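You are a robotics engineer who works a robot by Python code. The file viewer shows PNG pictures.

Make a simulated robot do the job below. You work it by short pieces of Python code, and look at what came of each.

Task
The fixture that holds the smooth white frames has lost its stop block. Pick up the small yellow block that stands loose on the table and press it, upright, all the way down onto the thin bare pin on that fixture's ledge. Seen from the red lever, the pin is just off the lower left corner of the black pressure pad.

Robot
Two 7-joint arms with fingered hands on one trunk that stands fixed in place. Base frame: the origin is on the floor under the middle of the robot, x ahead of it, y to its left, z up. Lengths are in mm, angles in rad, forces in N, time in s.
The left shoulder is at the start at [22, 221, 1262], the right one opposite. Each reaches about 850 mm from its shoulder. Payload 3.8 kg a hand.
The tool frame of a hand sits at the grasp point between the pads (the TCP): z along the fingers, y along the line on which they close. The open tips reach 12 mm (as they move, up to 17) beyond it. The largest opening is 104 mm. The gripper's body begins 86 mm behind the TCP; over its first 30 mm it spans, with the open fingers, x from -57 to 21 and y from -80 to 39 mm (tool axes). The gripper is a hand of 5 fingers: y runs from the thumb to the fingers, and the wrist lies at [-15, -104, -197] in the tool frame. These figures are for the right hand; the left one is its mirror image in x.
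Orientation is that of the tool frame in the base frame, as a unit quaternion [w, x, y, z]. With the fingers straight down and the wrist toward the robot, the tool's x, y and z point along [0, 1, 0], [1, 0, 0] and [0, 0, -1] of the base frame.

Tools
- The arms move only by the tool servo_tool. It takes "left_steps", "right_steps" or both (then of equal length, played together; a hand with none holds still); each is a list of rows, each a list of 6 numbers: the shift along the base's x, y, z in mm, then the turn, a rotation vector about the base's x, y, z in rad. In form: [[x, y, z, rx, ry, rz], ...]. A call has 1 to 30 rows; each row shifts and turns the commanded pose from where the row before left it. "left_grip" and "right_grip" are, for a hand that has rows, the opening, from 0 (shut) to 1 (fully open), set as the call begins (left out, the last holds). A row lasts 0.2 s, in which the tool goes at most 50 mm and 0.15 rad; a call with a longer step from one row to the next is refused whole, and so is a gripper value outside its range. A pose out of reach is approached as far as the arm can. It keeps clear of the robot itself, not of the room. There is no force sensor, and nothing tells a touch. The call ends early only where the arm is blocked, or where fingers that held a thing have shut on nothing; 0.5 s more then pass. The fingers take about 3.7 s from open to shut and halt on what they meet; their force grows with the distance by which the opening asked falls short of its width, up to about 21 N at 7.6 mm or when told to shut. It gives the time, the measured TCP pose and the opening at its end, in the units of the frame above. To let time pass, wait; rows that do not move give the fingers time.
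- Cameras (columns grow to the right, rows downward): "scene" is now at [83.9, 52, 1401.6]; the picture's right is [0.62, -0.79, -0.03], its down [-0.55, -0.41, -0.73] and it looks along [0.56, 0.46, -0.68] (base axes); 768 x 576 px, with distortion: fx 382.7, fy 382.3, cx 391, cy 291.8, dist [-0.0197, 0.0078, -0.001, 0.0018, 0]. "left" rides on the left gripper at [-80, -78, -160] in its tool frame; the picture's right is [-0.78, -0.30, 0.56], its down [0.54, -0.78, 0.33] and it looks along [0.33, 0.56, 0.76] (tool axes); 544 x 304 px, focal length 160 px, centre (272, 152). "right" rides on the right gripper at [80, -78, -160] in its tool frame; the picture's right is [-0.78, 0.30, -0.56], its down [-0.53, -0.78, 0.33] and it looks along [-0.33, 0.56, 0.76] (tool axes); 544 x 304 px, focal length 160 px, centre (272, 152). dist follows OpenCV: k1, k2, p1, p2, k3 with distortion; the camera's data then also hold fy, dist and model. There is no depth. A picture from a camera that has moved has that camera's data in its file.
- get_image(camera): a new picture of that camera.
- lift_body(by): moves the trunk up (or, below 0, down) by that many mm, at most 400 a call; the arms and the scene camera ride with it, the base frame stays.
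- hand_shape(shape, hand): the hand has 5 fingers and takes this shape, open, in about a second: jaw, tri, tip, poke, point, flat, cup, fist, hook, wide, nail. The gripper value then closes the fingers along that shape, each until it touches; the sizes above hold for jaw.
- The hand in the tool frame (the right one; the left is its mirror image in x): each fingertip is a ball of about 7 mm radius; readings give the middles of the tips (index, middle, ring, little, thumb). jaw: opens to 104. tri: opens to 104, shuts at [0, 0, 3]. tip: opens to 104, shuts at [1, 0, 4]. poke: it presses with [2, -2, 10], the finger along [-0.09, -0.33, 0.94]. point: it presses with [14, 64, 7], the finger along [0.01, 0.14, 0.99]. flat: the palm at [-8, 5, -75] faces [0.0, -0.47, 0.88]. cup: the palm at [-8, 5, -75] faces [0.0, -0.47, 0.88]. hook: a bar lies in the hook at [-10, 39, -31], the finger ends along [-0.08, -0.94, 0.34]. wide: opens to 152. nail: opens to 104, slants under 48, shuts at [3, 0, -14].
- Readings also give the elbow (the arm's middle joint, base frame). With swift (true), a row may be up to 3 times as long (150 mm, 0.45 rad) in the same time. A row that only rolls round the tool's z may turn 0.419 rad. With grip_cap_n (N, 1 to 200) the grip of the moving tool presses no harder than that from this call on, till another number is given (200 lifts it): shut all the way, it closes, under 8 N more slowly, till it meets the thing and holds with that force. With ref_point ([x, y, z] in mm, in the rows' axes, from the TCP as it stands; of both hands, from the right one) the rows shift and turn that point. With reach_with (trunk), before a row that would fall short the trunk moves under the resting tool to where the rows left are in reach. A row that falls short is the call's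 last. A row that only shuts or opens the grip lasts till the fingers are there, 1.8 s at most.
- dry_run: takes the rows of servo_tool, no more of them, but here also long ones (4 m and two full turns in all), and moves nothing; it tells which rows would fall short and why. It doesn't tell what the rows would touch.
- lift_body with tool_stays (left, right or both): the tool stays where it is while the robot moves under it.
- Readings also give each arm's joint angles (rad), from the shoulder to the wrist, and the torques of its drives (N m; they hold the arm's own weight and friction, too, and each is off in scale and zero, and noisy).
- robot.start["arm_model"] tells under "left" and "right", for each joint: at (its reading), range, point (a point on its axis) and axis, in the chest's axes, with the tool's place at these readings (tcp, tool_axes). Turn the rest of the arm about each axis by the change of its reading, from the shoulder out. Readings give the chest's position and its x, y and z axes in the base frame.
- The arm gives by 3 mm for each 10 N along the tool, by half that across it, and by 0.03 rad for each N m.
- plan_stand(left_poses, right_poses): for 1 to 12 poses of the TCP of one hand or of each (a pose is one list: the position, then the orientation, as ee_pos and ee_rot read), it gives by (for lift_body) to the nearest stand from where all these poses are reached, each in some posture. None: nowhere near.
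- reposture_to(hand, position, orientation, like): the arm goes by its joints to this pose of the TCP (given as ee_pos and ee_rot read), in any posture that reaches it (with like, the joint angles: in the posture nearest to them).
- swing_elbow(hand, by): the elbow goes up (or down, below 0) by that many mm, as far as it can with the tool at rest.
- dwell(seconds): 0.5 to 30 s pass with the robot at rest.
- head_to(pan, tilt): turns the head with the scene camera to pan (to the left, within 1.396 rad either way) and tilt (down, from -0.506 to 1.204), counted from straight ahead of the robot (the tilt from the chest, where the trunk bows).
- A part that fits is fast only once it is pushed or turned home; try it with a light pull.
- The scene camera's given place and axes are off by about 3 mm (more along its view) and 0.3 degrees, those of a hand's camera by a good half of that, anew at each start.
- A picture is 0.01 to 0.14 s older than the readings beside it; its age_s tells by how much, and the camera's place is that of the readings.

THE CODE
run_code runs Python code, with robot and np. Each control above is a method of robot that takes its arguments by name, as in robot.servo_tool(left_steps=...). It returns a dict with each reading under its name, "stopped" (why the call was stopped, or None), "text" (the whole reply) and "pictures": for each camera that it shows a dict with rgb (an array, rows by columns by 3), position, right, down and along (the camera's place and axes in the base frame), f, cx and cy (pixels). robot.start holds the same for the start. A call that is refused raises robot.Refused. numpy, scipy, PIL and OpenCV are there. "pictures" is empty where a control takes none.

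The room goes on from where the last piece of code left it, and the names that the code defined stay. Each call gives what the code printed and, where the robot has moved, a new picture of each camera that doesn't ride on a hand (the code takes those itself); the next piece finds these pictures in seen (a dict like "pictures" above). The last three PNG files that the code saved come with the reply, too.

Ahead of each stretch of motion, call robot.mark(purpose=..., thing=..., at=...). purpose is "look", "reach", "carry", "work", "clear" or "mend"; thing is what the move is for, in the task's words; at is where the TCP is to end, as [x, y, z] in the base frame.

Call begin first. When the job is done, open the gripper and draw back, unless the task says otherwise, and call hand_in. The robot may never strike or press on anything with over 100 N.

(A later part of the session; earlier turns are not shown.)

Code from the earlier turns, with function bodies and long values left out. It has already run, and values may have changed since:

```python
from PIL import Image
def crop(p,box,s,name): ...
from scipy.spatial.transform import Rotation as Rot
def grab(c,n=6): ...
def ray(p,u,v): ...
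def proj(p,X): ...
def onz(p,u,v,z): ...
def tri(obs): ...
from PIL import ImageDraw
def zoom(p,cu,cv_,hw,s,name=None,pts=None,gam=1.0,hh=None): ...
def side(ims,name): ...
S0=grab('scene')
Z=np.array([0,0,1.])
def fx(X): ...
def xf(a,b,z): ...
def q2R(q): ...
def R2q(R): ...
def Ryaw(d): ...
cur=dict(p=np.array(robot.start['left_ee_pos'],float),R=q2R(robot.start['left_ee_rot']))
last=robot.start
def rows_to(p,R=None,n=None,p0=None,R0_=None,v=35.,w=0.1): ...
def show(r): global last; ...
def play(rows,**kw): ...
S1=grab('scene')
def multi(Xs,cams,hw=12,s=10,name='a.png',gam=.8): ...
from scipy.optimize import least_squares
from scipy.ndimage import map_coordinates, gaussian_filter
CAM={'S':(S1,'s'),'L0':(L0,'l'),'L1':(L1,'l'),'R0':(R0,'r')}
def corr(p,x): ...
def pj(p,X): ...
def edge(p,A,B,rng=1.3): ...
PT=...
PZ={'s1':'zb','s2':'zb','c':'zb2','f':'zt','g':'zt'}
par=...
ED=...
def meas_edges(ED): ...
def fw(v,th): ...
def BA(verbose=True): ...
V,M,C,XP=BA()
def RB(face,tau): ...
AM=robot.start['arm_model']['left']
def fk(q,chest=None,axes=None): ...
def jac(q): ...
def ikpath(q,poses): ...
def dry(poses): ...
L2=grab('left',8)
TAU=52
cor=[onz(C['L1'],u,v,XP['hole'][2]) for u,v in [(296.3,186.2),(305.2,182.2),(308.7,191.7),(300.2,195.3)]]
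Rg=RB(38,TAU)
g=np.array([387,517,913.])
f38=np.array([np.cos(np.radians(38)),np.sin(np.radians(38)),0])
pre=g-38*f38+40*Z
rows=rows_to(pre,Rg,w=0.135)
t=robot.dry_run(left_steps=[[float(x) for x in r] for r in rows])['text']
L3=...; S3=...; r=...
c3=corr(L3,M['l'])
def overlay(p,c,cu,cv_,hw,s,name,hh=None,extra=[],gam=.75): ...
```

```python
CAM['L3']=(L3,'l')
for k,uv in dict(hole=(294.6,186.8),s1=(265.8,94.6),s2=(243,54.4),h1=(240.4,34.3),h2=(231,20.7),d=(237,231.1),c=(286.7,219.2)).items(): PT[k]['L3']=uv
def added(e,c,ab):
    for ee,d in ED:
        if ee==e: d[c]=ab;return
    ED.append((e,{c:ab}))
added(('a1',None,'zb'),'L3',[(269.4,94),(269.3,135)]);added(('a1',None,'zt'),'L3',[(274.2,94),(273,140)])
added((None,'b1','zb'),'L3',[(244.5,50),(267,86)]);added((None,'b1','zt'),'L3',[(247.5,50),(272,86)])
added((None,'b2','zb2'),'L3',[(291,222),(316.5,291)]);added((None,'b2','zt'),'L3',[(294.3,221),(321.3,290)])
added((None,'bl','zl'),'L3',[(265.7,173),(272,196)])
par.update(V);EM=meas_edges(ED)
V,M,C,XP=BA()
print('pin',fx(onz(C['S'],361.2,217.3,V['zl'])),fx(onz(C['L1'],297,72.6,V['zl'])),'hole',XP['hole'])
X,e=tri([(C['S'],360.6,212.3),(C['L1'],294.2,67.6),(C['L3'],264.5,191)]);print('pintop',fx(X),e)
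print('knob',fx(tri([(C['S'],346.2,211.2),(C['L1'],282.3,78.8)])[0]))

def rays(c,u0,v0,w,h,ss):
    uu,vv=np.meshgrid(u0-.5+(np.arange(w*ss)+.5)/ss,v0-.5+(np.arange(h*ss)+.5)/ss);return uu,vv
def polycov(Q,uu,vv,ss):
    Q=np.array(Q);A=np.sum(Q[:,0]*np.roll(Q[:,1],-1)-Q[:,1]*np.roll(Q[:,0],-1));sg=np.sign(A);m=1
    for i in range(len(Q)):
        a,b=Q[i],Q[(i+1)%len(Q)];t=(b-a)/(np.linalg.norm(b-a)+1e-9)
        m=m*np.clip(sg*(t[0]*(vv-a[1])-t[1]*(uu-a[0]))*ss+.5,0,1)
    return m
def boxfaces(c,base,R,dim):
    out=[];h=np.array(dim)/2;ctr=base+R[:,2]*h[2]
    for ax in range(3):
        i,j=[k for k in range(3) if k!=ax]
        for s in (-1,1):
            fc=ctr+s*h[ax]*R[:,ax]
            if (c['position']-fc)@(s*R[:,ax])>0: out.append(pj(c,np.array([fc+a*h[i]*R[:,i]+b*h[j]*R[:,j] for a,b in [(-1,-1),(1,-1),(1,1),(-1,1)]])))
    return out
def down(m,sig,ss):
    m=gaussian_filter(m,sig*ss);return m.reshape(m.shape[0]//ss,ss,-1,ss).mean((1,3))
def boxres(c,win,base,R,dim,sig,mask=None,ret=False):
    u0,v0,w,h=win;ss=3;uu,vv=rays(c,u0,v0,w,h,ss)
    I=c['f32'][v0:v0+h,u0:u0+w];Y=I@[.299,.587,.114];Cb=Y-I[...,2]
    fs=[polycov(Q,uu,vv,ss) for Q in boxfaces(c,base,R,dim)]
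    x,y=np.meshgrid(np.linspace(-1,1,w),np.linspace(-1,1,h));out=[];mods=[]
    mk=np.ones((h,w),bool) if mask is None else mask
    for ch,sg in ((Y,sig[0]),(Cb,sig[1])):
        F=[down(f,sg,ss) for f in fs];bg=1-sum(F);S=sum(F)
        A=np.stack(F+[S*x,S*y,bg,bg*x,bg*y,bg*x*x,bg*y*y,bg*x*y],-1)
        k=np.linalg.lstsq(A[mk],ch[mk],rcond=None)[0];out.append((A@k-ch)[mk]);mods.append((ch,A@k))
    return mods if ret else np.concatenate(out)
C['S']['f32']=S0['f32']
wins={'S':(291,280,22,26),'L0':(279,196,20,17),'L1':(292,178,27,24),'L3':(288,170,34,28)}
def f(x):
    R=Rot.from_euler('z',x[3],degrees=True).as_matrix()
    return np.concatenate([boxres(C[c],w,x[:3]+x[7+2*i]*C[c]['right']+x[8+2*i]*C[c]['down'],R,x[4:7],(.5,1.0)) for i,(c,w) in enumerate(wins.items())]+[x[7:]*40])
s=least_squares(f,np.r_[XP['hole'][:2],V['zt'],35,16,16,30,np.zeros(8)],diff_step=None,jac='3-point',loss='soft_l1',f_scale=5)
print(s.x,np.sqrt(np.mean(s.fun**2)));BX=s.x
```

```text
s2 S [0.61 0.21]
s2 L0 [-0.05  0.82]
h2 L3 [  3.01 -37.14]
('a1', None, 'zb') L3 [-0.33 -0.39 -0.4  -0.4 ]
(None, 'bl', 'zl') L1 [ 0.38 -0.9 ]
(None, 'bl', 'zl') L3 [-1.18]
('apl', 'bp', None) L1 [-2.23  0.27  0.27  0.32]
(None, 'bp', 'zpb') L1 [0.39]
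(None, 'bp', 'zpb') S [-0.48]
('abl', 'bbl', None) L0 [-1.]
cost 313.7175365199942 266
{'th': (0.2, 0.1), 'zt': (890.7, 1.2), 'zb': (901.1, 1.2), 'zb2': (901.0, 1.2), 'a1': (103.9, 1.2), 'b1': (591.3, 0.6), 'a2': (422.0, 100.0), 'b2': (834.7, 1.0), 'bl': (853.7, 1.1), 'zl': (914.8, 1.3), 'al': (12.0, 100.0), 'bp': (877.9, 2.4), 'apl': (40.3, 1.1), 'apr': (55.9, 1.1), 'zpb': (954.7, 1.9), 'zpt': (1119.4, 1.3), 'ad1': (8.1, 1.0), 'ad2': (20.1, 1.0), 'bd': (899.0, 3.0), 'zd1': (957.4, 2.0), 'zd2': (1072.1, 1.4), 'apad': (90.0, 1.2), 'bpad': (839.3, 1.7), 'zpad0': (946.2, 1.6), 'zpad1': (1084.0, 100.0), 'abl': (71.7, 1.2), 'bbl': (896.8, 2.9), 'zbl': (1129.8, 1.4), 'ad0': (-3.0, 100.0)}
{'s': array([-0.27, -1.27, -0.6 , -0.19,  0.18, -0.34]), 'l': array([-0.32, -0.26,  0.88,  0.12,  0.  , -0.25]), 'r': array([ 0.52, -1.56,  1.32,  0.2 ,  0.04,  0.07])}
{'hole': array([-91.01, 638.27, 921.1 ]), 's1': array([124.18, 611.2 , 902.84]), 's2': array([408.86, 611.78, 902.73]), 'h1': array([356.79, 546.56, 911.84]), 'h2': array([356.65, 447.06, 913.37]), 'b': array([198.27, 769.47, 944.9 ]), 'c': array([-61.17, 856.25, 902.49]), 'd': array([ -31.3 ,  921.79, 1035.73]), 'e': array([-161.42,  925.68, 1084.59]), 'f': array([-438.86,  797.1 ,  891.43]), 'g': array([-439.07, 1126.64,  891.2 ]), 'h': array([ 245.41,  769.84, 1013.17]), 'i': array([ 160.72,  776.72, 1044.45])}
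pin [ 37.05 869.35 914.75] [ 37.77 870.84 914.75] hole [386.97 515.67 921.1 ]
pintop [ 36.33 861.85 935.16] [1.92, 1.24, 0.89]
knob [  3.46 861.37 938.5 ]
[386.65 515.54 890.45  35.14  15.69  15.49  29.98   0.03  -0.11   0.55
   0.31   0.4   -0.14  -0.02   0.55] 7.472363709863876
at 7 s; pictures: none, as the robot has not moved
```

```python
del PT['h2']['L3']
def meas(): return np.array(last['left_ee_pos'],float),q2R(last['left_ee_rot'])
def goto(p,R=None,n=None,v=35.,w=.1,**kw):
    pm,Rm=meas()
    return play(rows_to(p,Rm if R is None else R,n=n,p0=pm,R0_=Rm,v=v,w=w),**kw)
Rg=RB(35.2,TAU);tipmid=np.array([-.4,0,3.9])
g=np.array([386.7,515.55,890.5+23])-Rg.apply(tipmid);print(g)
robot.mark(purpose='reach',thing='small yellow block',at=[float(x) for x in g])
r=goto(g,Rg,n=7,left_grip=0.27)
print('err',meas()[0]-g,np.degrees((meas()[1]*Rg.inv()).as_rotvec()))
S4=grab('scene');L4=grab('left',16);T4=meas();crop(L4,(0,0,544,304),2,'a.png')
c4=corr(L4,M['l'])
tips=[T4[0]+T4[1].apply(t) for t in last['left_fingertips']]
pts=np.concatenate(boxfaces(c4,BX[:3],Rot.from_euler('z',BX[3],degrees=True).as_matrix(),[16,16,30])+[pj(c4,np.array(tips))])
zoom(L4,275,185,35,14,'b.png',pts=pts,gam=.8)
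zoom(S4,300,295,35,10,'c.png',pts=pj(corr(S4,M['s']),np.array(tips)),gam=.8)
```

```text
[384.39 513.92 916.22]
stopped None t 8.7 pos [384.1, 514.5, 915.5] cmd [383.35 514.63 917.12] roterr(deg) [-0.2  -0.05  0.12] w 26.4
 tips [[0.4, 20.8, 3.8], [8.6, -3.1, -46.3], [25.5, -7.3, -54.8], [35.2, -7.4, -61.9], [0.1, -21.2, 3.2]]
 q [-0.778, 0.752, 0.637, 1.911, 1.6, -0.501, -1.887] tau [0.63, 7.36, 6.49, 3.97, 0.53, 0.69, 0.04] elbow [-106.3, 434.6, 1110.7] chest [-18.6, 0.0, 1263.8]
err [-0.29  0.58 -0.72] [-0.08 -0.14 -0.18]
at 9 s; pictures: scene, a.png, b.png, c.png
```

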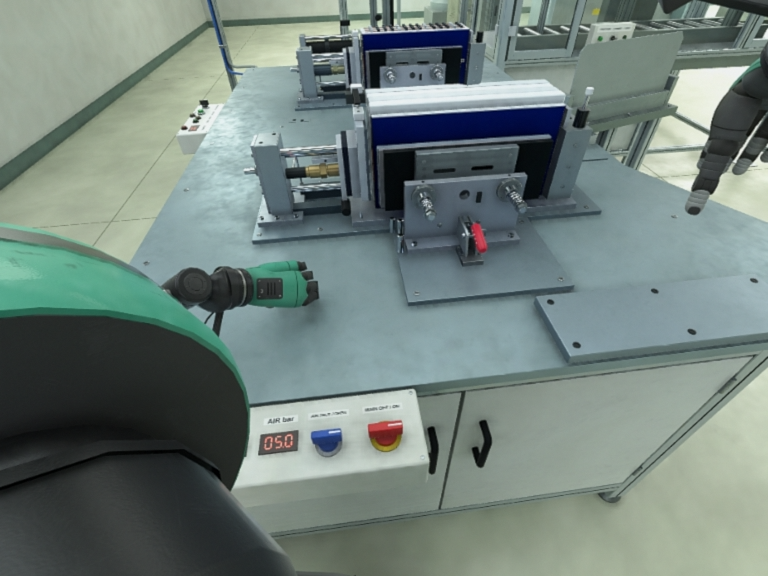

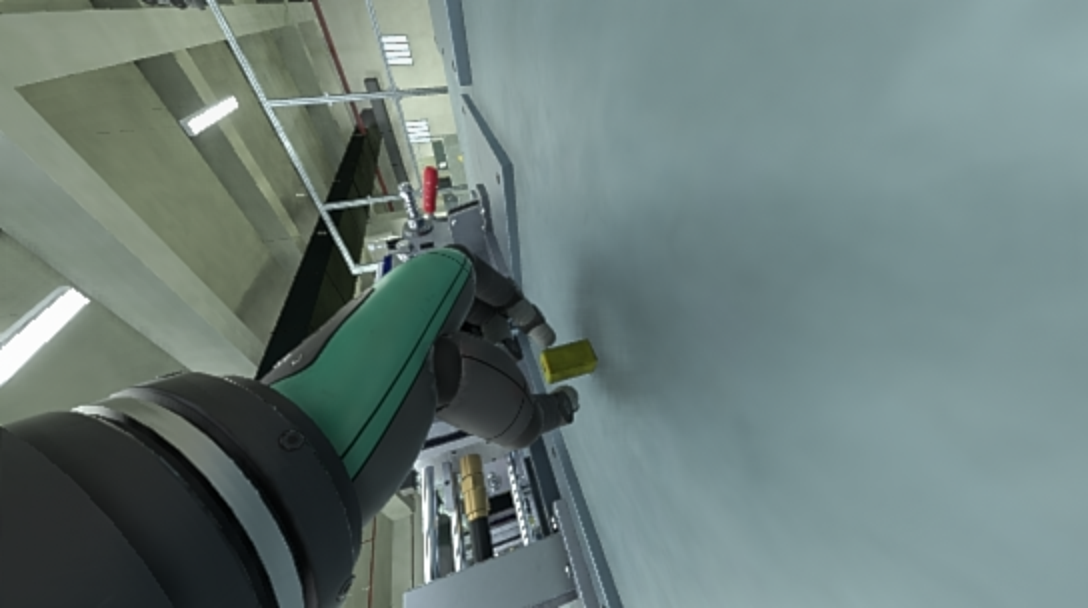

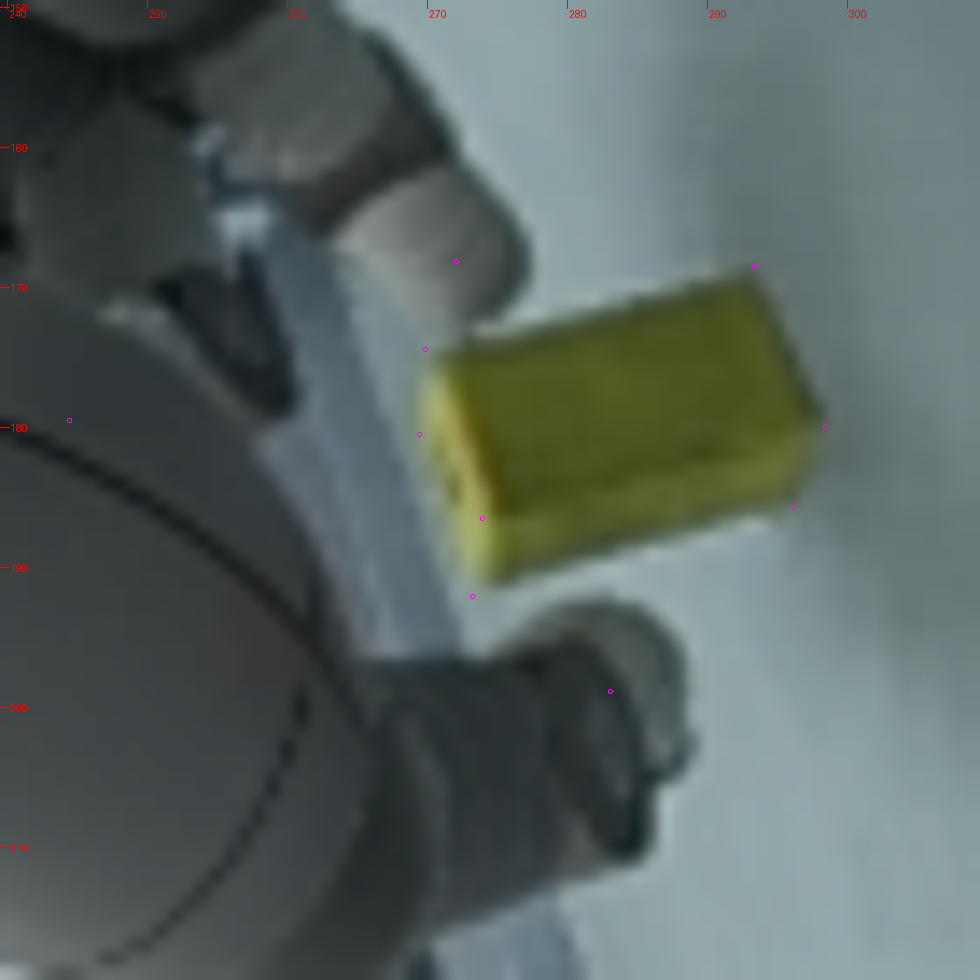

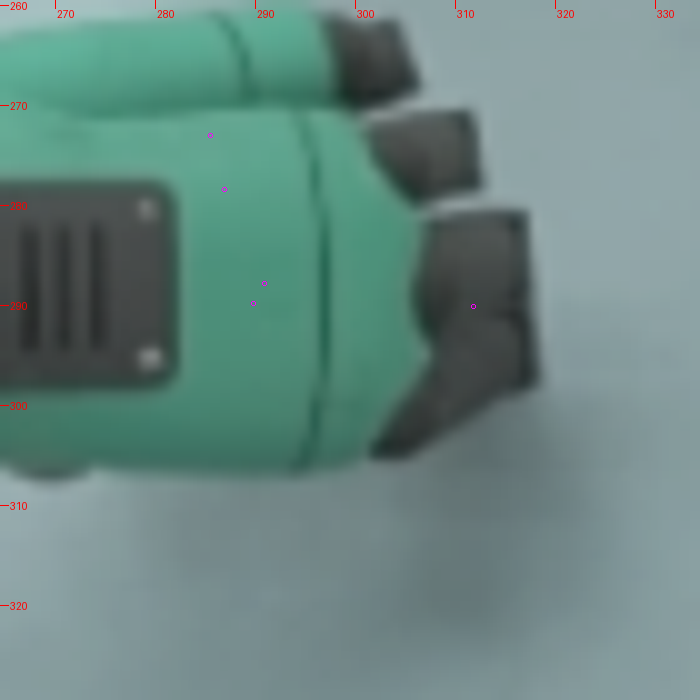

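```python
r=play([[.3,-.45,.5,0,0,0]]+[[0]*6]*5,left_grip=0.0)
L5=grab('left',16);T5=meas();c5=corr(L5,M['l'])
tips=[T5[0]+T5[1].apply(t) for t in last['left_fingertips']]
Rb=Rot.from_euler('z',BX[3],degrees=True).as_matrix()
pts=np.concatenate(boxfaces(c5,BX[:3],Rb,[16,16,30])+[pj(c5,np.array(tips))])
zoom(L5,275,185,35,14,'b.png',pts=pts,gam=.8)
```

```text
stopped None t 10.7 pos [383.9, 513.4, 916.5] cmd [383.65 514.18 917.62] roterr(deg) [-0.2  -0.05  0.12] w 9.4
 tips [[-1.0, 10.8, 4.3], [7.9, -3.2, -57.3], [25.1, -6.0, -63.6], [37.2, -5.9, -69.3], [0.2, -14.3, 3.0]]
 q [-0.78, 0.752, 0.641, 1.913, 1.6, -0.501, -1.881] tau [0.41, 7.1, 6.61, 4.04, 0.45, 0.76, 0.09] elbow [-106.3, 434.6, 1110.7] chest [-18.7, 0.0, 1263.8]
at 11 s; pictures: scene, b.png
```

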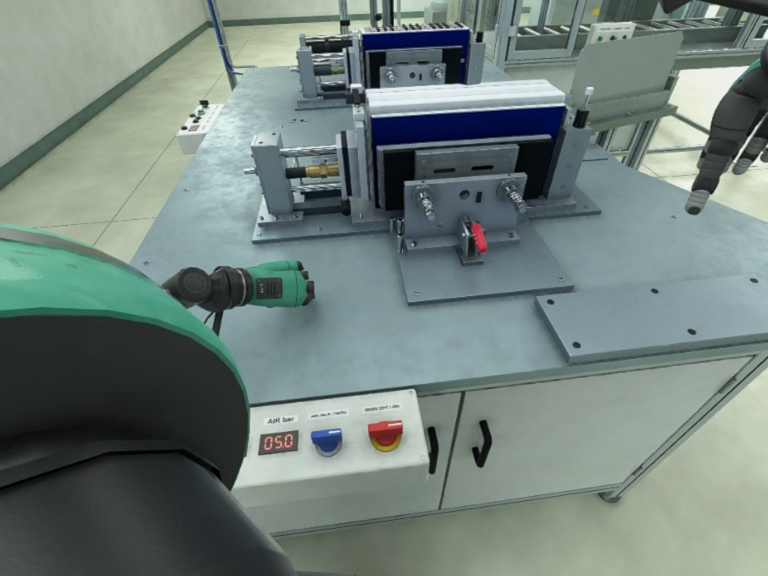

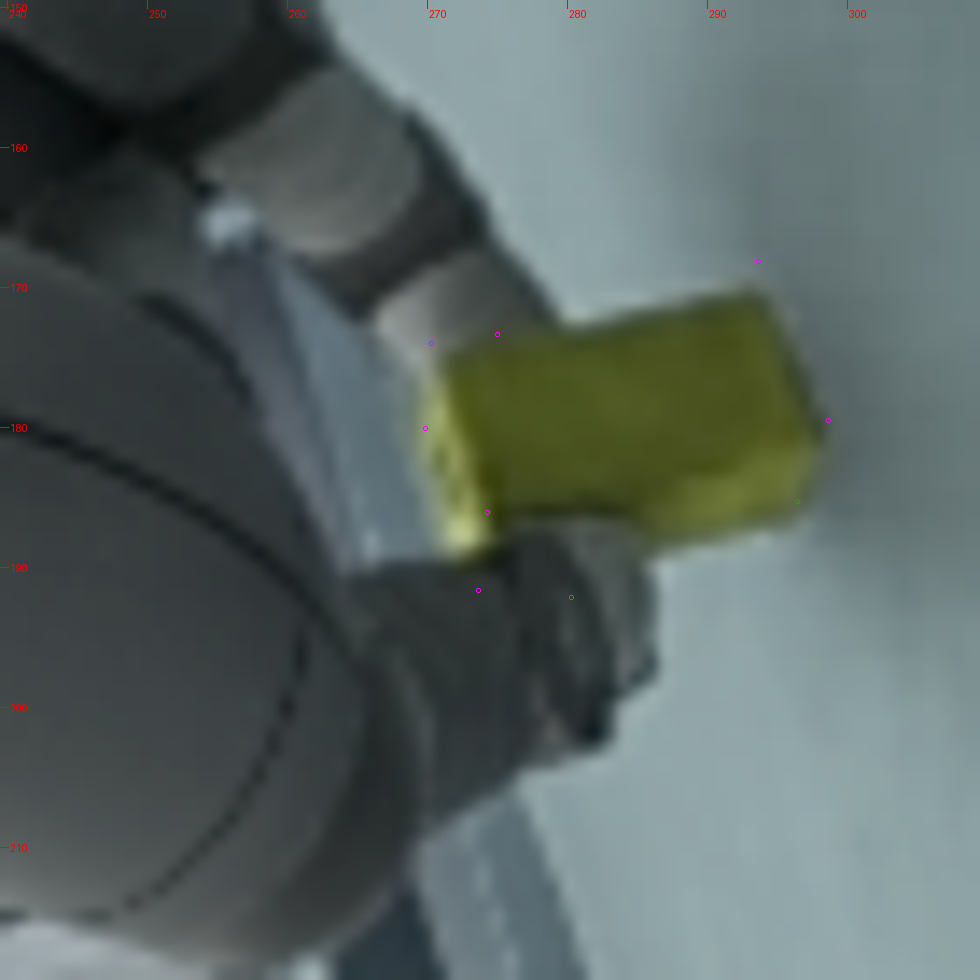

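```python
def curve(ctrl,R1,n,rs=0.2):
    p0,Ra=meas();ctrl=[p0]+[np.array(c,float) for c in ctrl]
    t=np.linspace(0,1,400);Pp=np.array(ctrl)[:,None,:]*np.ones((1,400,1))
    while len(Pp)>1: Pp=Pp[:-1]*(1-t)[None,:,None]+Pp[1:]*t[None,:,None]
    Pp=Pp[0];L=np.r_[0,np.cumsum(np.linalg.norm(np.diff(Pp,axis=0),axis=1))];L/=L[-1]
    k=np.linspace(0,1,n+1);s=.3*k+.7*(3*k**2-2*k**3)
    Q=np.stack([np.interp(s,L,Pp[:,i]) for i in range(3)],1);rv=(R1*Ra.inv()).as_rotvec();a=np.clip((s-rs)/(1-rs),0,1)
    return [[float(x) for x in np.r_[d,rv*b]] for d,b in zip(np.diff(Q,axis=0),np.diff(a))]
Rp=RB(45.2,TAU);w1=xf(25,785,997)
rows=curve([meas()[0]+75*Z,xf(-20,700,1005),w1],Rp,11)
t=robot.dry_run(left_steps=rows)['text'];print(t)
robot.mark(purpose='carry',thing='small yellow block',at=[float(x) for x in xf(38,867,962)])
r=play(rows)
S6=grab('scene');L6=grab('left',24);T6=meas();c6=corr(L6,M['l']);crop(L6,(0,0,544,304),2,'a.png')
zoom(L6,295,185,45,11,'b.png',pts=pj(c6,np.array([xf(37.3,870,915),xf(37.3,870,930),xf(40.3,878,954.7),xf(55.9,878,954.7),xf(3.5,861.4,938.5)])),gam=.7)
zoom(S6,350,205,45,10,'c.png',gam=.8)
```

```text
every row is in reach
left fingertips at the last pose, as now bent (base frame): [[583.0, 532.0, 995.0], [543.0, 512.0, 1039.0], [544.0, 517.0, 1057.0], [547.0, 520.0, 1069.0], [565.0, 550.0, 996.0]]
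stopped None t 13.5 pos [573.1, 539.1, 996.9] cmd [572.5  538.18 998.12] roterr(deg) [ 0.25  0.24 -0.07] w 7.5
 tips [[-1.4, 3.8, 2.4], [8.0, -1.5, -59.4], [25.0, -4.5, -65.0], [37.5, -6.4, -71.4], [-3.6, -5.5, 1.4]]
 q [0.206, 1.194, -0.201, 1.524, 1.094, -0.485, -1.016] tau [9.01, 11.91, 8.0, 2.85, 0.03, 1.09, 0.09] elbow [66.8, 489.5, 1152.6] chest [-18.6, 0.0, 1263.0]
at 14 s; pictures: scene, a.png, b.png, c.png
```

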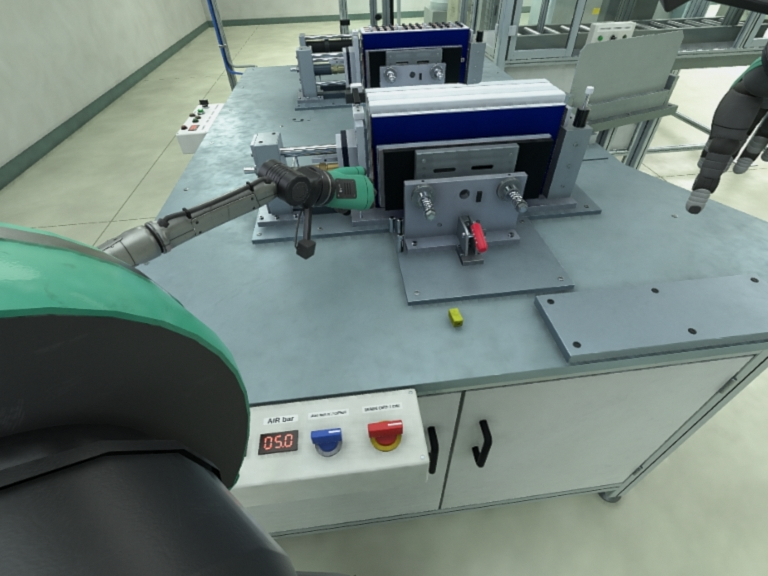

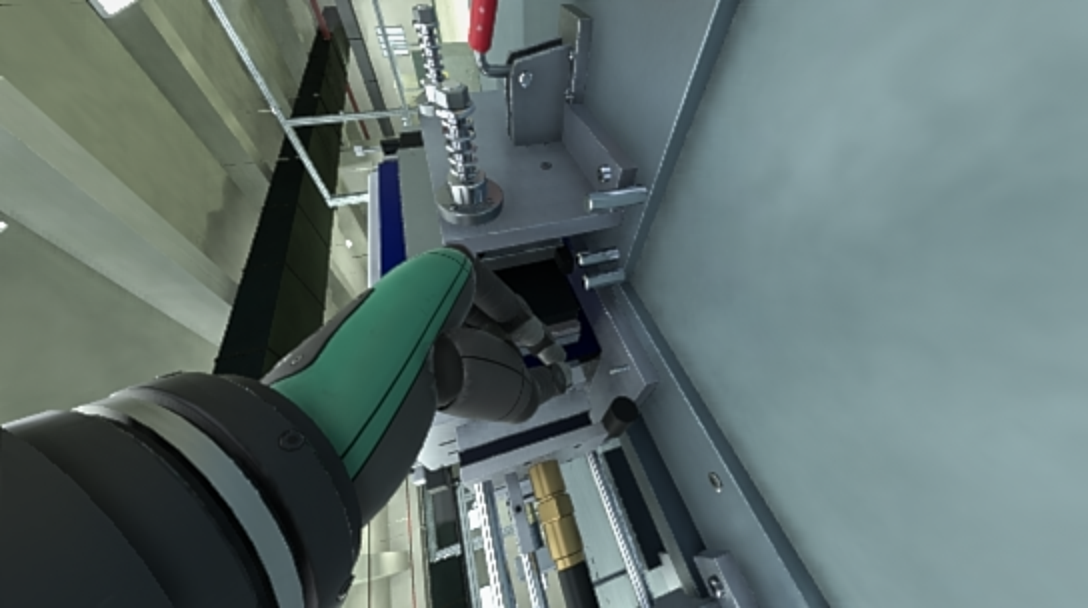

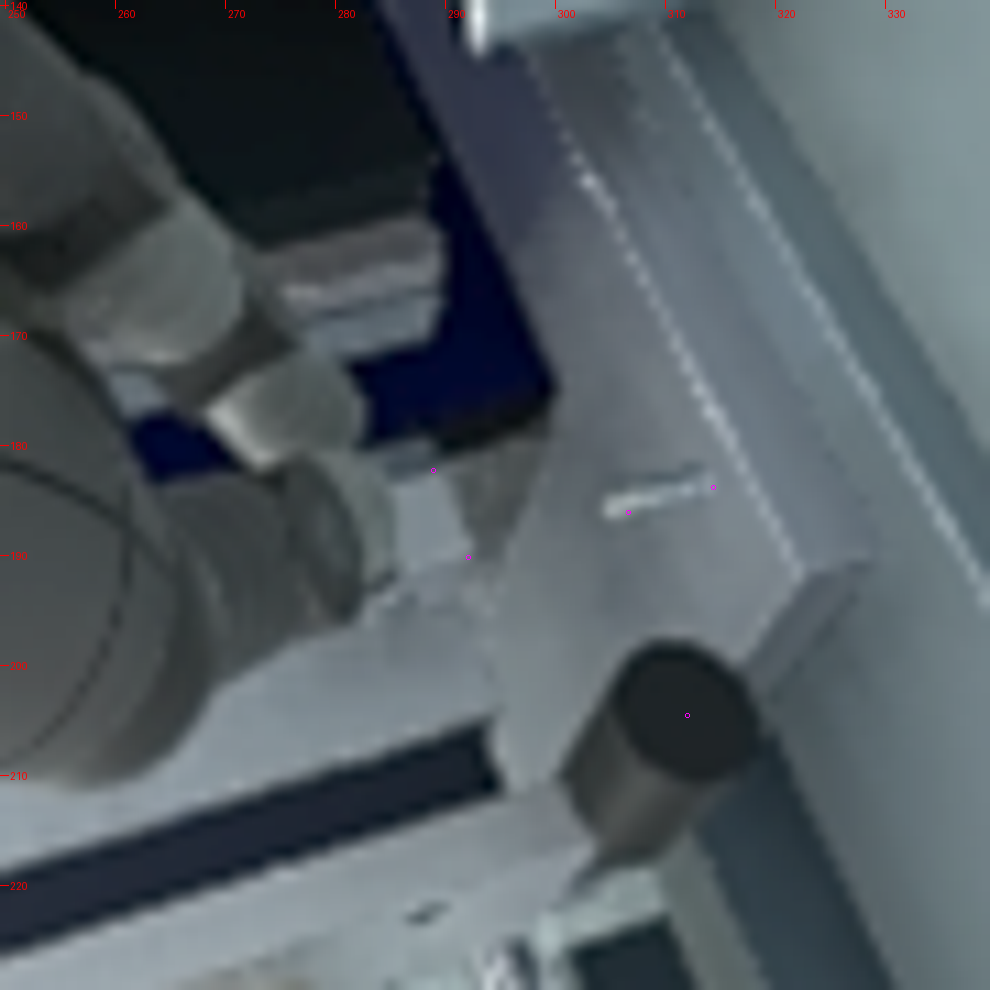

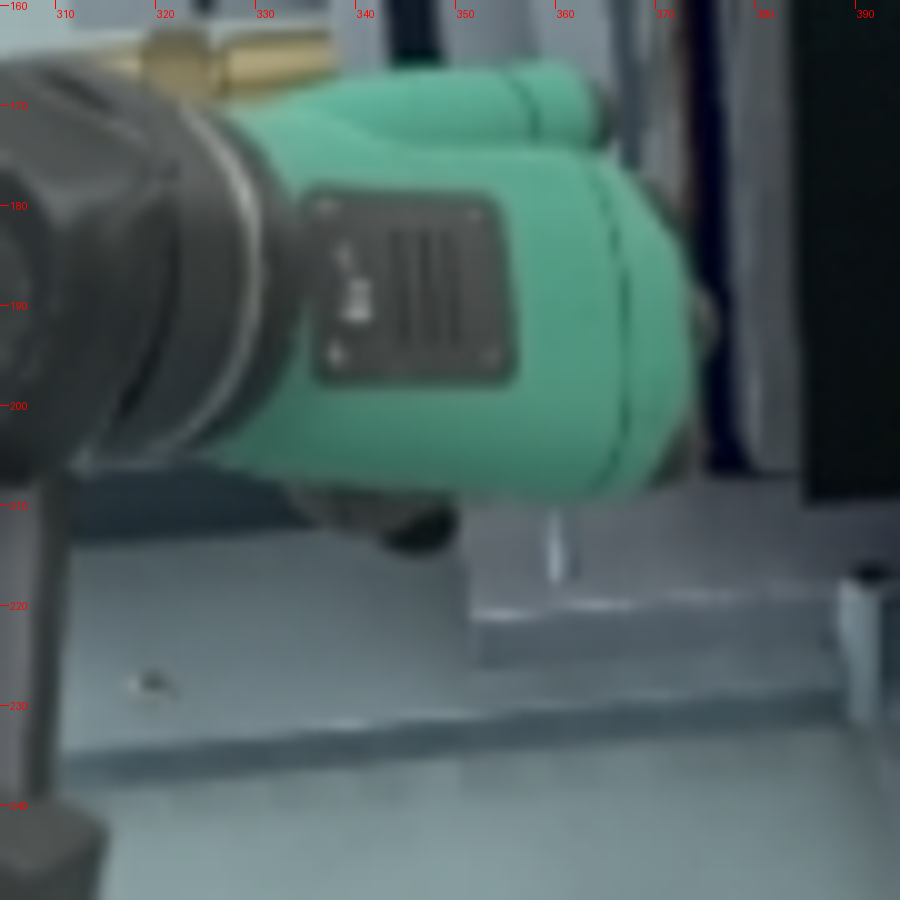

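```python
S7=grab('scene',12);R7=grab('right',16)
cs=corr(S7,M['s']);cr=corr(R7,M['r'])
Xb=onz(cs,456,317,898);print(Xb,fx(Xb),pj(cr,Xb),pj(c6,Xb))
u,v=pj(cr,Xb)
side([zoom(S7,456,317,15,20),zoom(R7,u,v,30,10)],'a.png')
crop(R7,(0,0,544,304),2,'b.png')
```

```text
[515.25 254.44 898.  ] [184.42 544.25 898.  ] [ 73.37 189.35] [ 365.77 -240.64]
at 14 s; pictures: a.png, b.png
```

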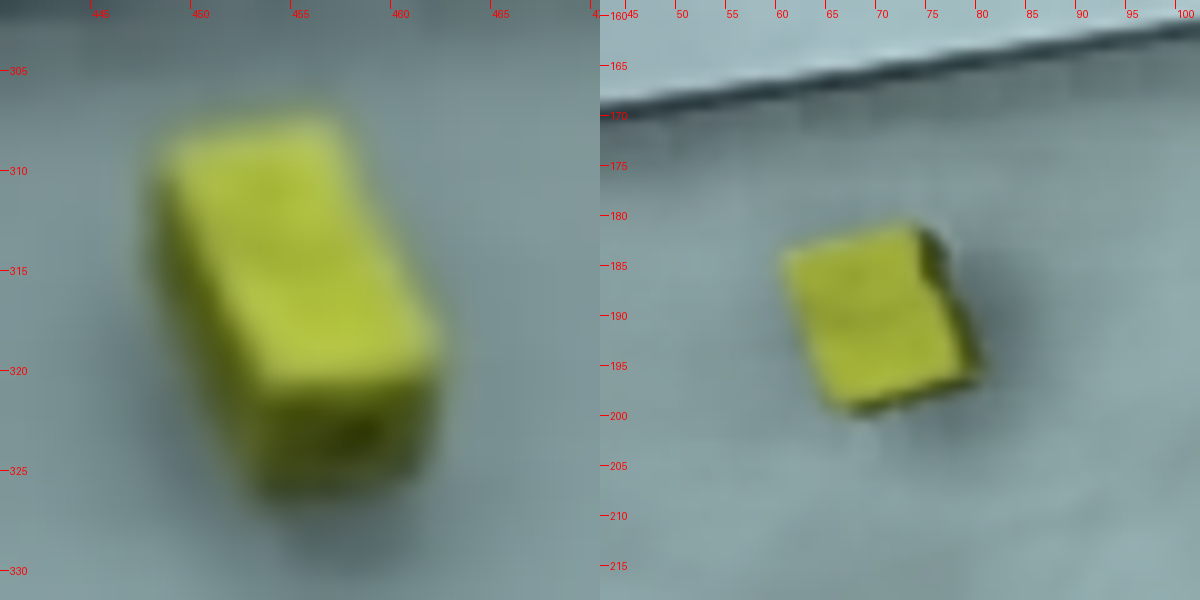

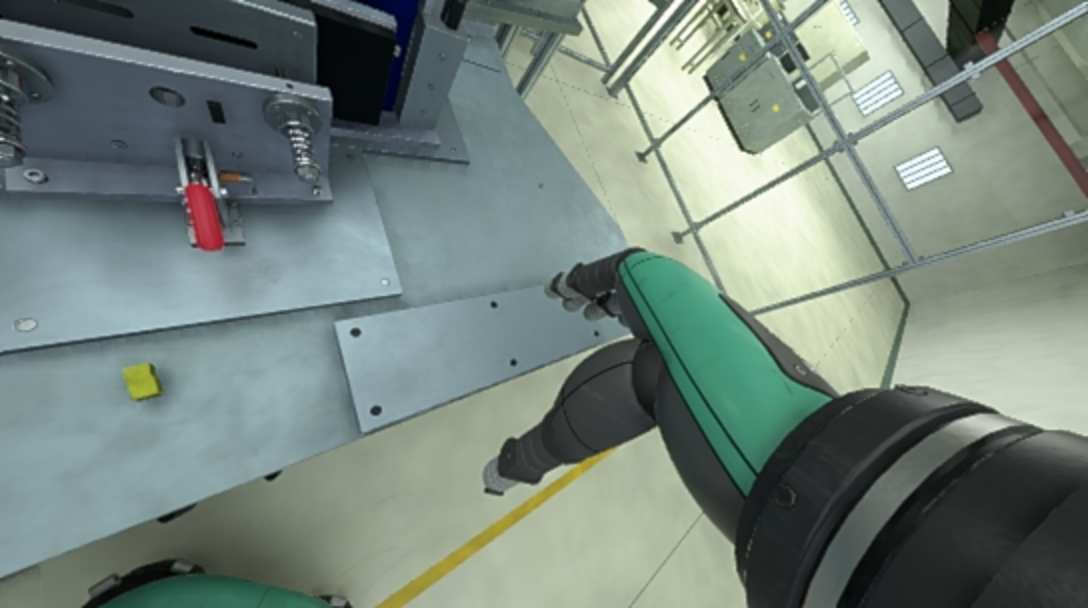

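```python
ex=[(('apr','bp',None),(955,1000)),(('apl','bp',None),(955,1000)),(('ad1','bd',None),(957,1072)),(('ad2','bd',None),(957,1072)),(('apad','bpad',None),(946,1000)),(('abl','bbl',None),(915,1000))]
overlay(L6,c6,320,235,90,6,'a.png',hh=68,extra=ex)
overlay(L6,c6,310,85,70,7,'b.png',hh=80,extra=ex)
side([zoom(L6,309,184,10,20,gam=.8),zoom(S6,361,215,10,20,gam=.8),zoom(S3,361,215,10,20,gam=.8)],'c.png')
for p in (S1,S3,S4,S6,S7): print(p['position'],p['right']*100,p['along']*100)
```

```text
[  83.9   52.  1401.6] [ 61.6  -78.73  -2.51] [ 56.31  46.24 -68.49]
[  83.9   52.  1401.4] [ 61.6  -78.73  -2.51] [ 56.31  46.24 -68.49]
[  83.8   52.  1402. ] [ 61.6  -78.73  -2.49] [ 56.33  46.24 -68.48]
[  83.9   52.  1401.2] [ 61.59 -78.74  -2.52] [ 56.31  46.24 -68.5 ]
[  84.2   52.  1401.2] [ 61.6  -78.74  -2.54] [ 56.29  46.24 -68.51]
at 14 s; pictures: a.png, b.png, c.png
```

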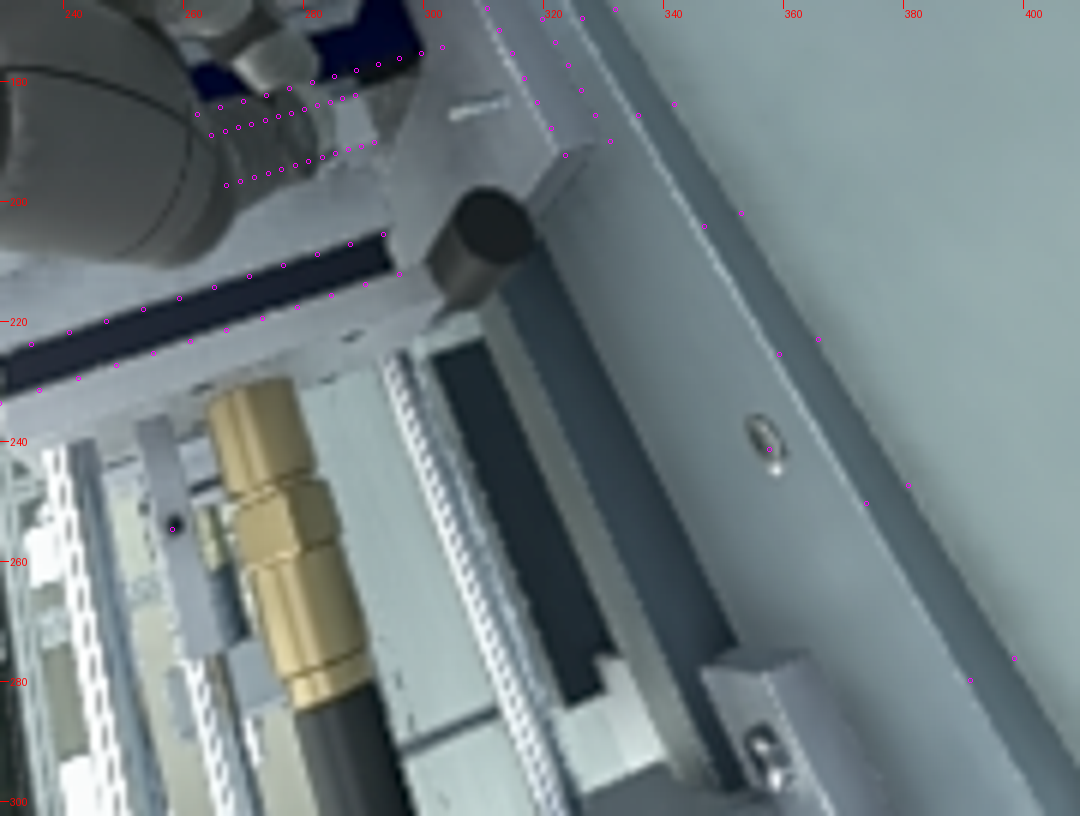

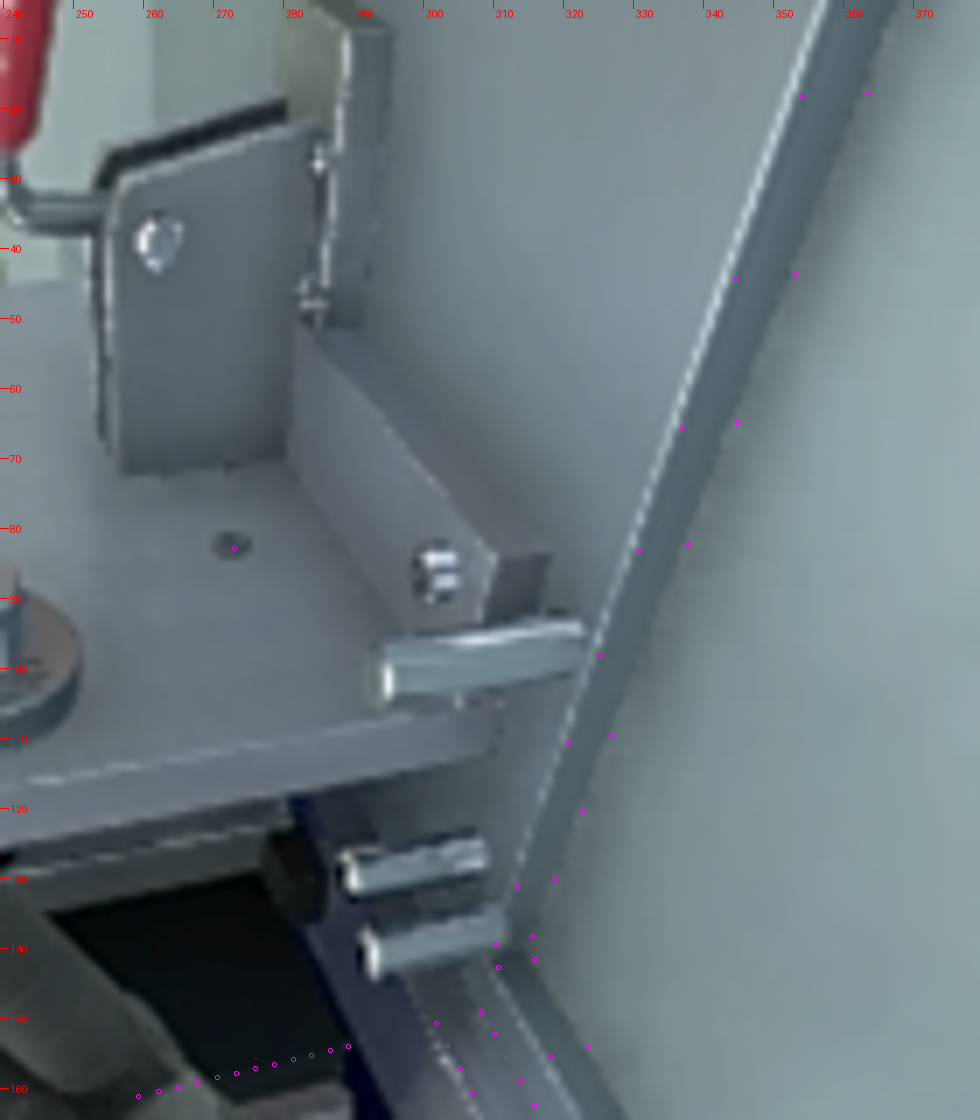

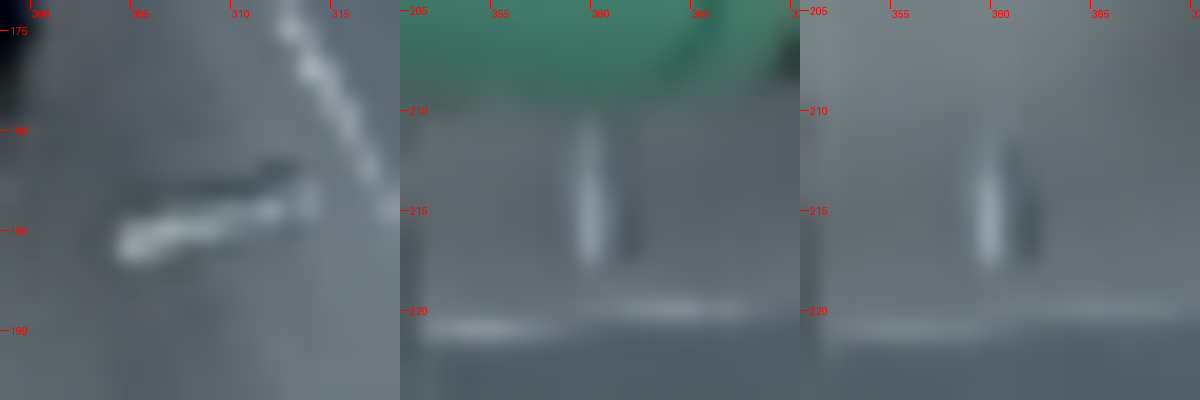

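```python
CAM['L6']=(L6,'l')
for k,uv in dict(b=(272.6,82.3),d=(258.5,253.8),c=(357.4,240.8)).items(): PT[k]['L6']=uv
PT['knob']={'S':(346.2,211.2),'L1':(282.3,78.8),'L6':(311.8,204.1)}
PT['pinb']={'S':(361.0,217.2),'L1':(297,72.6),'L6':(313.6,182.9)}
PT['pint']={'S':(360.5,211.6),'L1':(294.2,67.6),'L3':(264.5,190.7),'L6':(304.8,185.0)}
PZ['pinb']='zl'
added(('ad1','bd',None),'L6',[(234,230.7),(293,211.8)]);added(('ad2','bd',None),'L6',[(233,224.7),(291,205.5)])
added((None,'bd','zd1'),'L6',[(293.8,206),(295.2,210.5)])
added(('apr','bp',None),'L6',[(285,183.3),(289.5,182.2)]);added((None,'bp','zpb'),'L6',[(290.2,183),(292,188.5)]);added(('apl','bp',None),'L6',[(287,191),(291.5,189.6)])
added(('abl','bbl',None),'L6',[(283,179.8),(297,175.5)])
added((None,'b2','zt'),'L6',[(322,153),(400,279)]);added(('a1',None,'zt'),'L6',[(363,15),(318,130)])
ED=[(e,d) for e,d in ED if e not in [(None,'bl','zl'),(None,'b2','zb2'),('a1',None,'zb')]]
par.update(V);EM=meas_edges(ED)
V,M,C,XP=BA()
for k in ('pinb','pint','knob'): print(k,XP[k],fx(XP[k]),{c:pj(C[c],XP[k])-uv for c,uv in PT[k].items()})
cs=corr(S7,M['s']+M['S']);cr=corr(R7,M['r']+M['R0'])
def lying(x):
    d=np.array([np.cos(np.radians(x[3])),np.sin(np.radians(x[3])),0]);R=np.stack([np.cross(Z,d),Z,d],1);return x[:3]-d*x[6]/2,R
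def f(x):
    b,R=lying(x);return np.r_[boxres(cs,(443,304,24,27),b,R,x[4:7],(.5,1.)),boxres(cr,(56,176,30,29),b,R,x[4:7],(.5,1.))]
X0=tri([(cs,455.2,317),(cr,70.8,190.5)])[0]
s=least_squares(f,np.r_[X0,48,15,15,30],jac='3-point',loss='soft_l1',f_scale=5);print(s.x,fx(s.x[:3]));LY=s.x
```

```text
s2 S [0.52 0.09]
s2 L0 [-0.09  0.79]
b L1 [0.55 0.17]
knob L1 [ 0.05 -0.44]
('a1', None, 'zt') L3 [-0.24  0.01 -0.2  -0.36]
(None, 'bl', 'zb2') S [0.13 0.39]
('apl', 'bp', None) L1 [-2.14  0.35  0.34  0.38]
(None, 'bp', 'zpb') S [-0.69]
('abl', 'bbl', None) L1 [0.39 0.28]
('abl', 'bbl', None) L0 [-0.84]
cost 65.26135401030457 279
{'th': (-0.0, 0.1), 'zt': (890.0, 1.0), 'zb': (901.1, 1.1), 'zb2': (901.1, 1.5), 'a1': (105.2, 0.9), 'b1': (591.1, 0.6), 'a2': (422.0, 100.0), 'b2': (835.5, 0.8), 'bl': (853.3, 1.6), 'zl': (915.9, 1.6), 'al': (12.0, 100.0), 'bp': (881.6, 1.3), 'apl': (41.7, 0.8), 'apr': (57.4, 0.8), 'zpb': (951.7, 1.1), 'zpt': (1117.9, 1.0), 'ad1': (9.0, 0.7), 'ad2': (21.2, 0.7), 'bd': (900.3, 1.4), 'zd1': (956.3, 1.1), 'zd2': (1071.5, 1.0), 'apad': (91.4, 0.9), 'bpad': (840.6, 1.6), 'zpad0': (945.0, 1.4), 'zpad1': (1084.0, 100.0), 'abl': (73.7, 1.0), 'bbl': (902.9, 2.4), 'zbl': (1127.6, 1.2), 'ad0': (-3.0, 100.0)}
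{'s': array([ 0.18, -0.89, -1.51, -0.2 ,  0.21, -0.24]), 'l': array([ 0.11, -0.48,  0.71,  0.14,  0.01, -0.15]), 'r': array([ 1.39, -1.42,  1.63,  0.13,  0.07,  0.08])}
{'hole': array([-90.69, 638.5 , 920.49]), 's1': array([124.93, 610.97, 902.12]), 's2': array([410.02, 611.19, 901.97]), 'h1': array([358.  , 546.01, 910.79]), 'h2': array([358.02, 446.07, 911.33]), 'b': array([199.34, 768.94, 944.39]), 'c': array([-60.62, 856.58, 902.  ]), 'd': array([ -30.22,  923.36, 1034.94]), 'e': array([-160.38,  925.87, 1084.58]), 'f': array([-439.13,  798.62,  890.8 ]), 'g': array([-438.78, 1128.72,  890.61]), 'h': array([ 246.59,  769.43, 1012.76]), 'i': array([ 162.13,  777.19, 1043.67]), 'knob': array([  4.39, 862.12, 937.73]), 'pinb': array([ 38.02, 867.22, 916.43]), 'pint': array([ 37.62, 863.27, 934.48])}
pinb [640.1  586.33 916.43] [ 38.02 867.22 916.43] {'S': array([ 0.14, -0.17]), 'L1': array([0.18, 0.21]), 'L6': array([-0.03,  0.13])}
pint [637.02 583.83 934.48] [ 37.62 863.27 934.48] {'S': array([ 0.01, -0.37]), 'L1': array([0.13, 0.26]), 'L3': array([ 0.14, -0.06]), 'L6': array([-0.08,  0.01])}
knob [612.71 606.51 937.73] [  4.39 862.12 937.73] {'S': array([-0.28,  0.26]), 'L1': array([ 0.05, -0.44]), 'L6': array([0.01, 0.  ])}
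[512.67 253.86 898.48  51.66  15.76  15.88  30.61] [183.   542.02 898.48]
at 14 s; pictures: none, as the robot has not moved
```

```python
def facetex(c,base,R,ax,s,dim=(16,16,30),k=8,m=0):
    # side face seen from outside, block +z up
    n=s*R[:,ax];up=R[:,2];rt=np.cross(up,n)
    xs=np.arange(-8-m,8+m,1/k);zs=np.arange(30+m,-m,-1/k)
    X=base+n*8+xs[None,:,None]*rt+zs[:,None,None]*up;q=pj(c,X)
    Y=c['f32']@[.299,.587,.114]
    return map_coordinates(Y,[q[...,1],q[...,0]],order=3)
def enh(T,g=5):
    h,w=T.shape;m=np.median(T[h//6:-h//6,w//4:-w//4]);return Image.fromarray(np.uint8(np.clip(128+g*128*(T/m-1),0,255))).convert('RGB')
def vis(c,base,R,lab):
    out=[]
    for ax in (0,1):
        for s in (-1,1):
            d=c['position']-base;d/=np.linalg.norm(d)
            if d@(s*R[:,ax])>.22:
                im=enh(facetex(c,base,R,ax,s,m=1));ImageDraw.Draw(im).text((2,2),f'{lab} {"xy"[ax]}{s}',fill='red');out.append(im)
    return out
Rb=Rot.from_euler('z',35.1,degrees=True).as_matrix();b0=np.r_[XP['hole'][:2],890.3]
cS0=dict(C['S']);cS0['f32']=(S0['f32']+S1['f32'])/2
ims=vis(cS0,b0,Rb,'S0')+vis(C['L1'],b0,Rb,'L1')+vis(C['L3'],b0,Rb,'L3')+vis(corr(L4,M['l']),b0,Rb,'L4')+vis(corr(L5,M['l']),b0,Rb,'L5')[:1]
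side(ims,'a.png')
b,R=lying(LY)
side(vis(cs,b,R,'S7')+vis(cr,b,R,'R7'),'b.png')
```

```text
at 14 s; pictures: a.png, b.png
```

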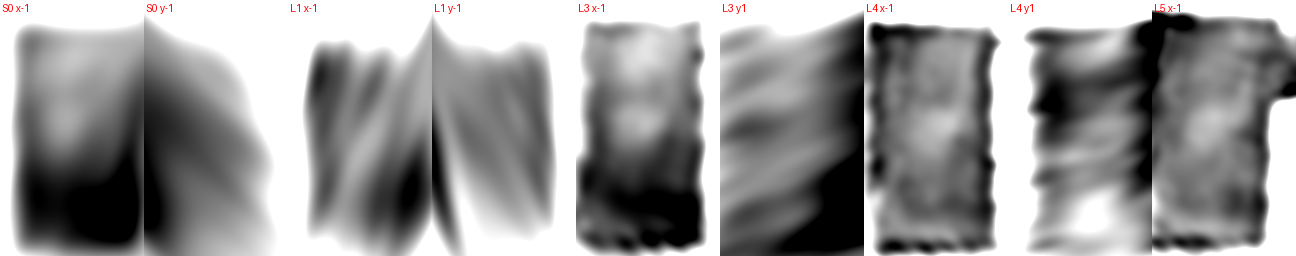

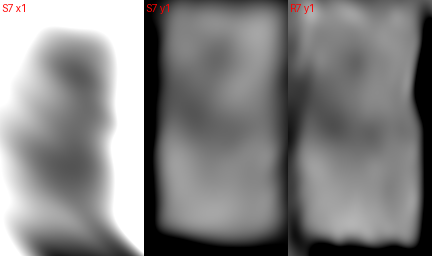

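```python
dL=np.array([np.cos(np.radians(LY[3])),np.sin(np.radians(LY[3])),0])
Rg2=RB(LY[3],-30)
g2=np.r_[LY[:2],898.7]+8.5*dL-Rg2.apply(tipmid);print(g2,fx(g2))
pre2=g2+32*Z
rows=curve([xf(20,640,1000),pre2+60*Z,pre2],Rg2,16,rs=0.0)
print(np.linalg.norm(np.array(rows)[:,:3],axis=1).max(),np.linalg.norm(np.array(rows)[:,3:],axis=1).max())
p,R=meas()
for x in rows[:]:
    p=p+x[:3];R=Rot.from_rotvec(x[3:])*R
    print(fx(p),'knuckle',fx(p+R.apply([30,45,-60])),'cam',fx(p+R.apply([-80,-78,-160])),'wrist',fx(p+R.apply([15,-104,-197])))
t=robot.dry_run(left_steps=rows+[[0,0,-32,0,0,0]])['text'];print(t)
```

```text
[519.36 262.33 901.88] [181.75 552.74 901.88]
26.716878328226283 0.12075702534834655
[ 23.99 777.98 997.07] knuckle [  69.5   751.53 1058.34] cam [ -53.27  603.87 1039.49] wrist [ -78.66  636.7  1136.18]
[ 24.63 764.97 997.29] knuckle [  70.01  742.35 1060.17] cam [ -52.08  593.32 1049.56] wrist [ -77.98  631.64 1144.06]
[ 26.77 748.17 997.48] knuckle [  71.95  730.65 1062.11] cam [ -49.3   580.56 1062.32] wrist [ -75.88  625.82 1153.5 ]
[ 31.2  728.47 997.54] knuckle [  76.09  717.19 1063.74] cam [ -44.22  566.92 1076.9 ] wrist [ -71.63  620.09 1163.46]
[ 38.5  706.87 997.31] knuckle [  83.01  702.78 1064.6 ] cam [ -36.33  553.73 1092.34] wrist [ -64.71  615.26 1172.83]
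[ 48.91 684.42 996.65] knuckle [  92.94  688.2  1064.27] cam [ -25.48  542.17 1107.62] wrist [ -54.93  612.03 1180.57]
[ 62.26 662.07 995.37] knuckle [ 105.72  674.12 1062.38] cam [ -11.88  533.13 1121.71] wrist [ -42.46  610.78 1185.77]
[ 78.05 640.62 993.3 ] knuckle [ 120.87  661.01 1058.69] cam [   3.93  527.09 1133.66] wrist [ -27.8   611.58 1187.73]
[ 95.55 620.67 990.26] knuckle [ 137.67  649.14 1053.04] cam [  21.22  524.11 1142.69] wrist [ -11.63  614.19 1186.01]
[113.92 602.66 986.06] knuckle [ 155.31  638.64 1045.37] cam [  39.15  523.94 1148.23] wrist [   5.24  618.18 1180.48]
[132.21 586.92 980.51] knuckle [ 172.88  629.61 1035.72] cam [  56.81  526.09 1149.92] wrist [  21.95  623.04 1171.26]
[149.38 573.74 973.35] knuckle [ 189.37  622.18 1024.14] cam [  73.25  530.01 1147.63] wrist [  37.56  628.37 1158.72]
[164.22 563.47 964.33] knuckle [ 203.6   616.59 1010.74] cam [  87.31  535.22 1141.45] wrist [  50.94  633.93 1143.37]
[175.15 556.57 953.48] knuckle [214.01 613.29 995.89] cam [  97.48  541.45 1131.87] wrist [  60.59  639.82 1126.09]
[180.65 553.35 942.21] knuckle [219.11 612.62 981.37] cam [ 102.36  548.37 1120.9 ] wrist [  65.09  646.07 1109.25]
[181.75 552.74 933.88] knuckle [219.96 613.56 970.84] cam [ 103.03  554.35 1112.44] wrist [  65.53  651.43 1096.98]
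every row is in reach
left fingertips at the last pose, as now bent (base frame): [[522.0, 255.0, 900.0], [535.0, 288.0, 939.0], [544.0, 305.0, 939.0], [551.0, 315.0, 938.0], [512.0, 265.0, 900.0]]
at 14 s; pictures: scene
```

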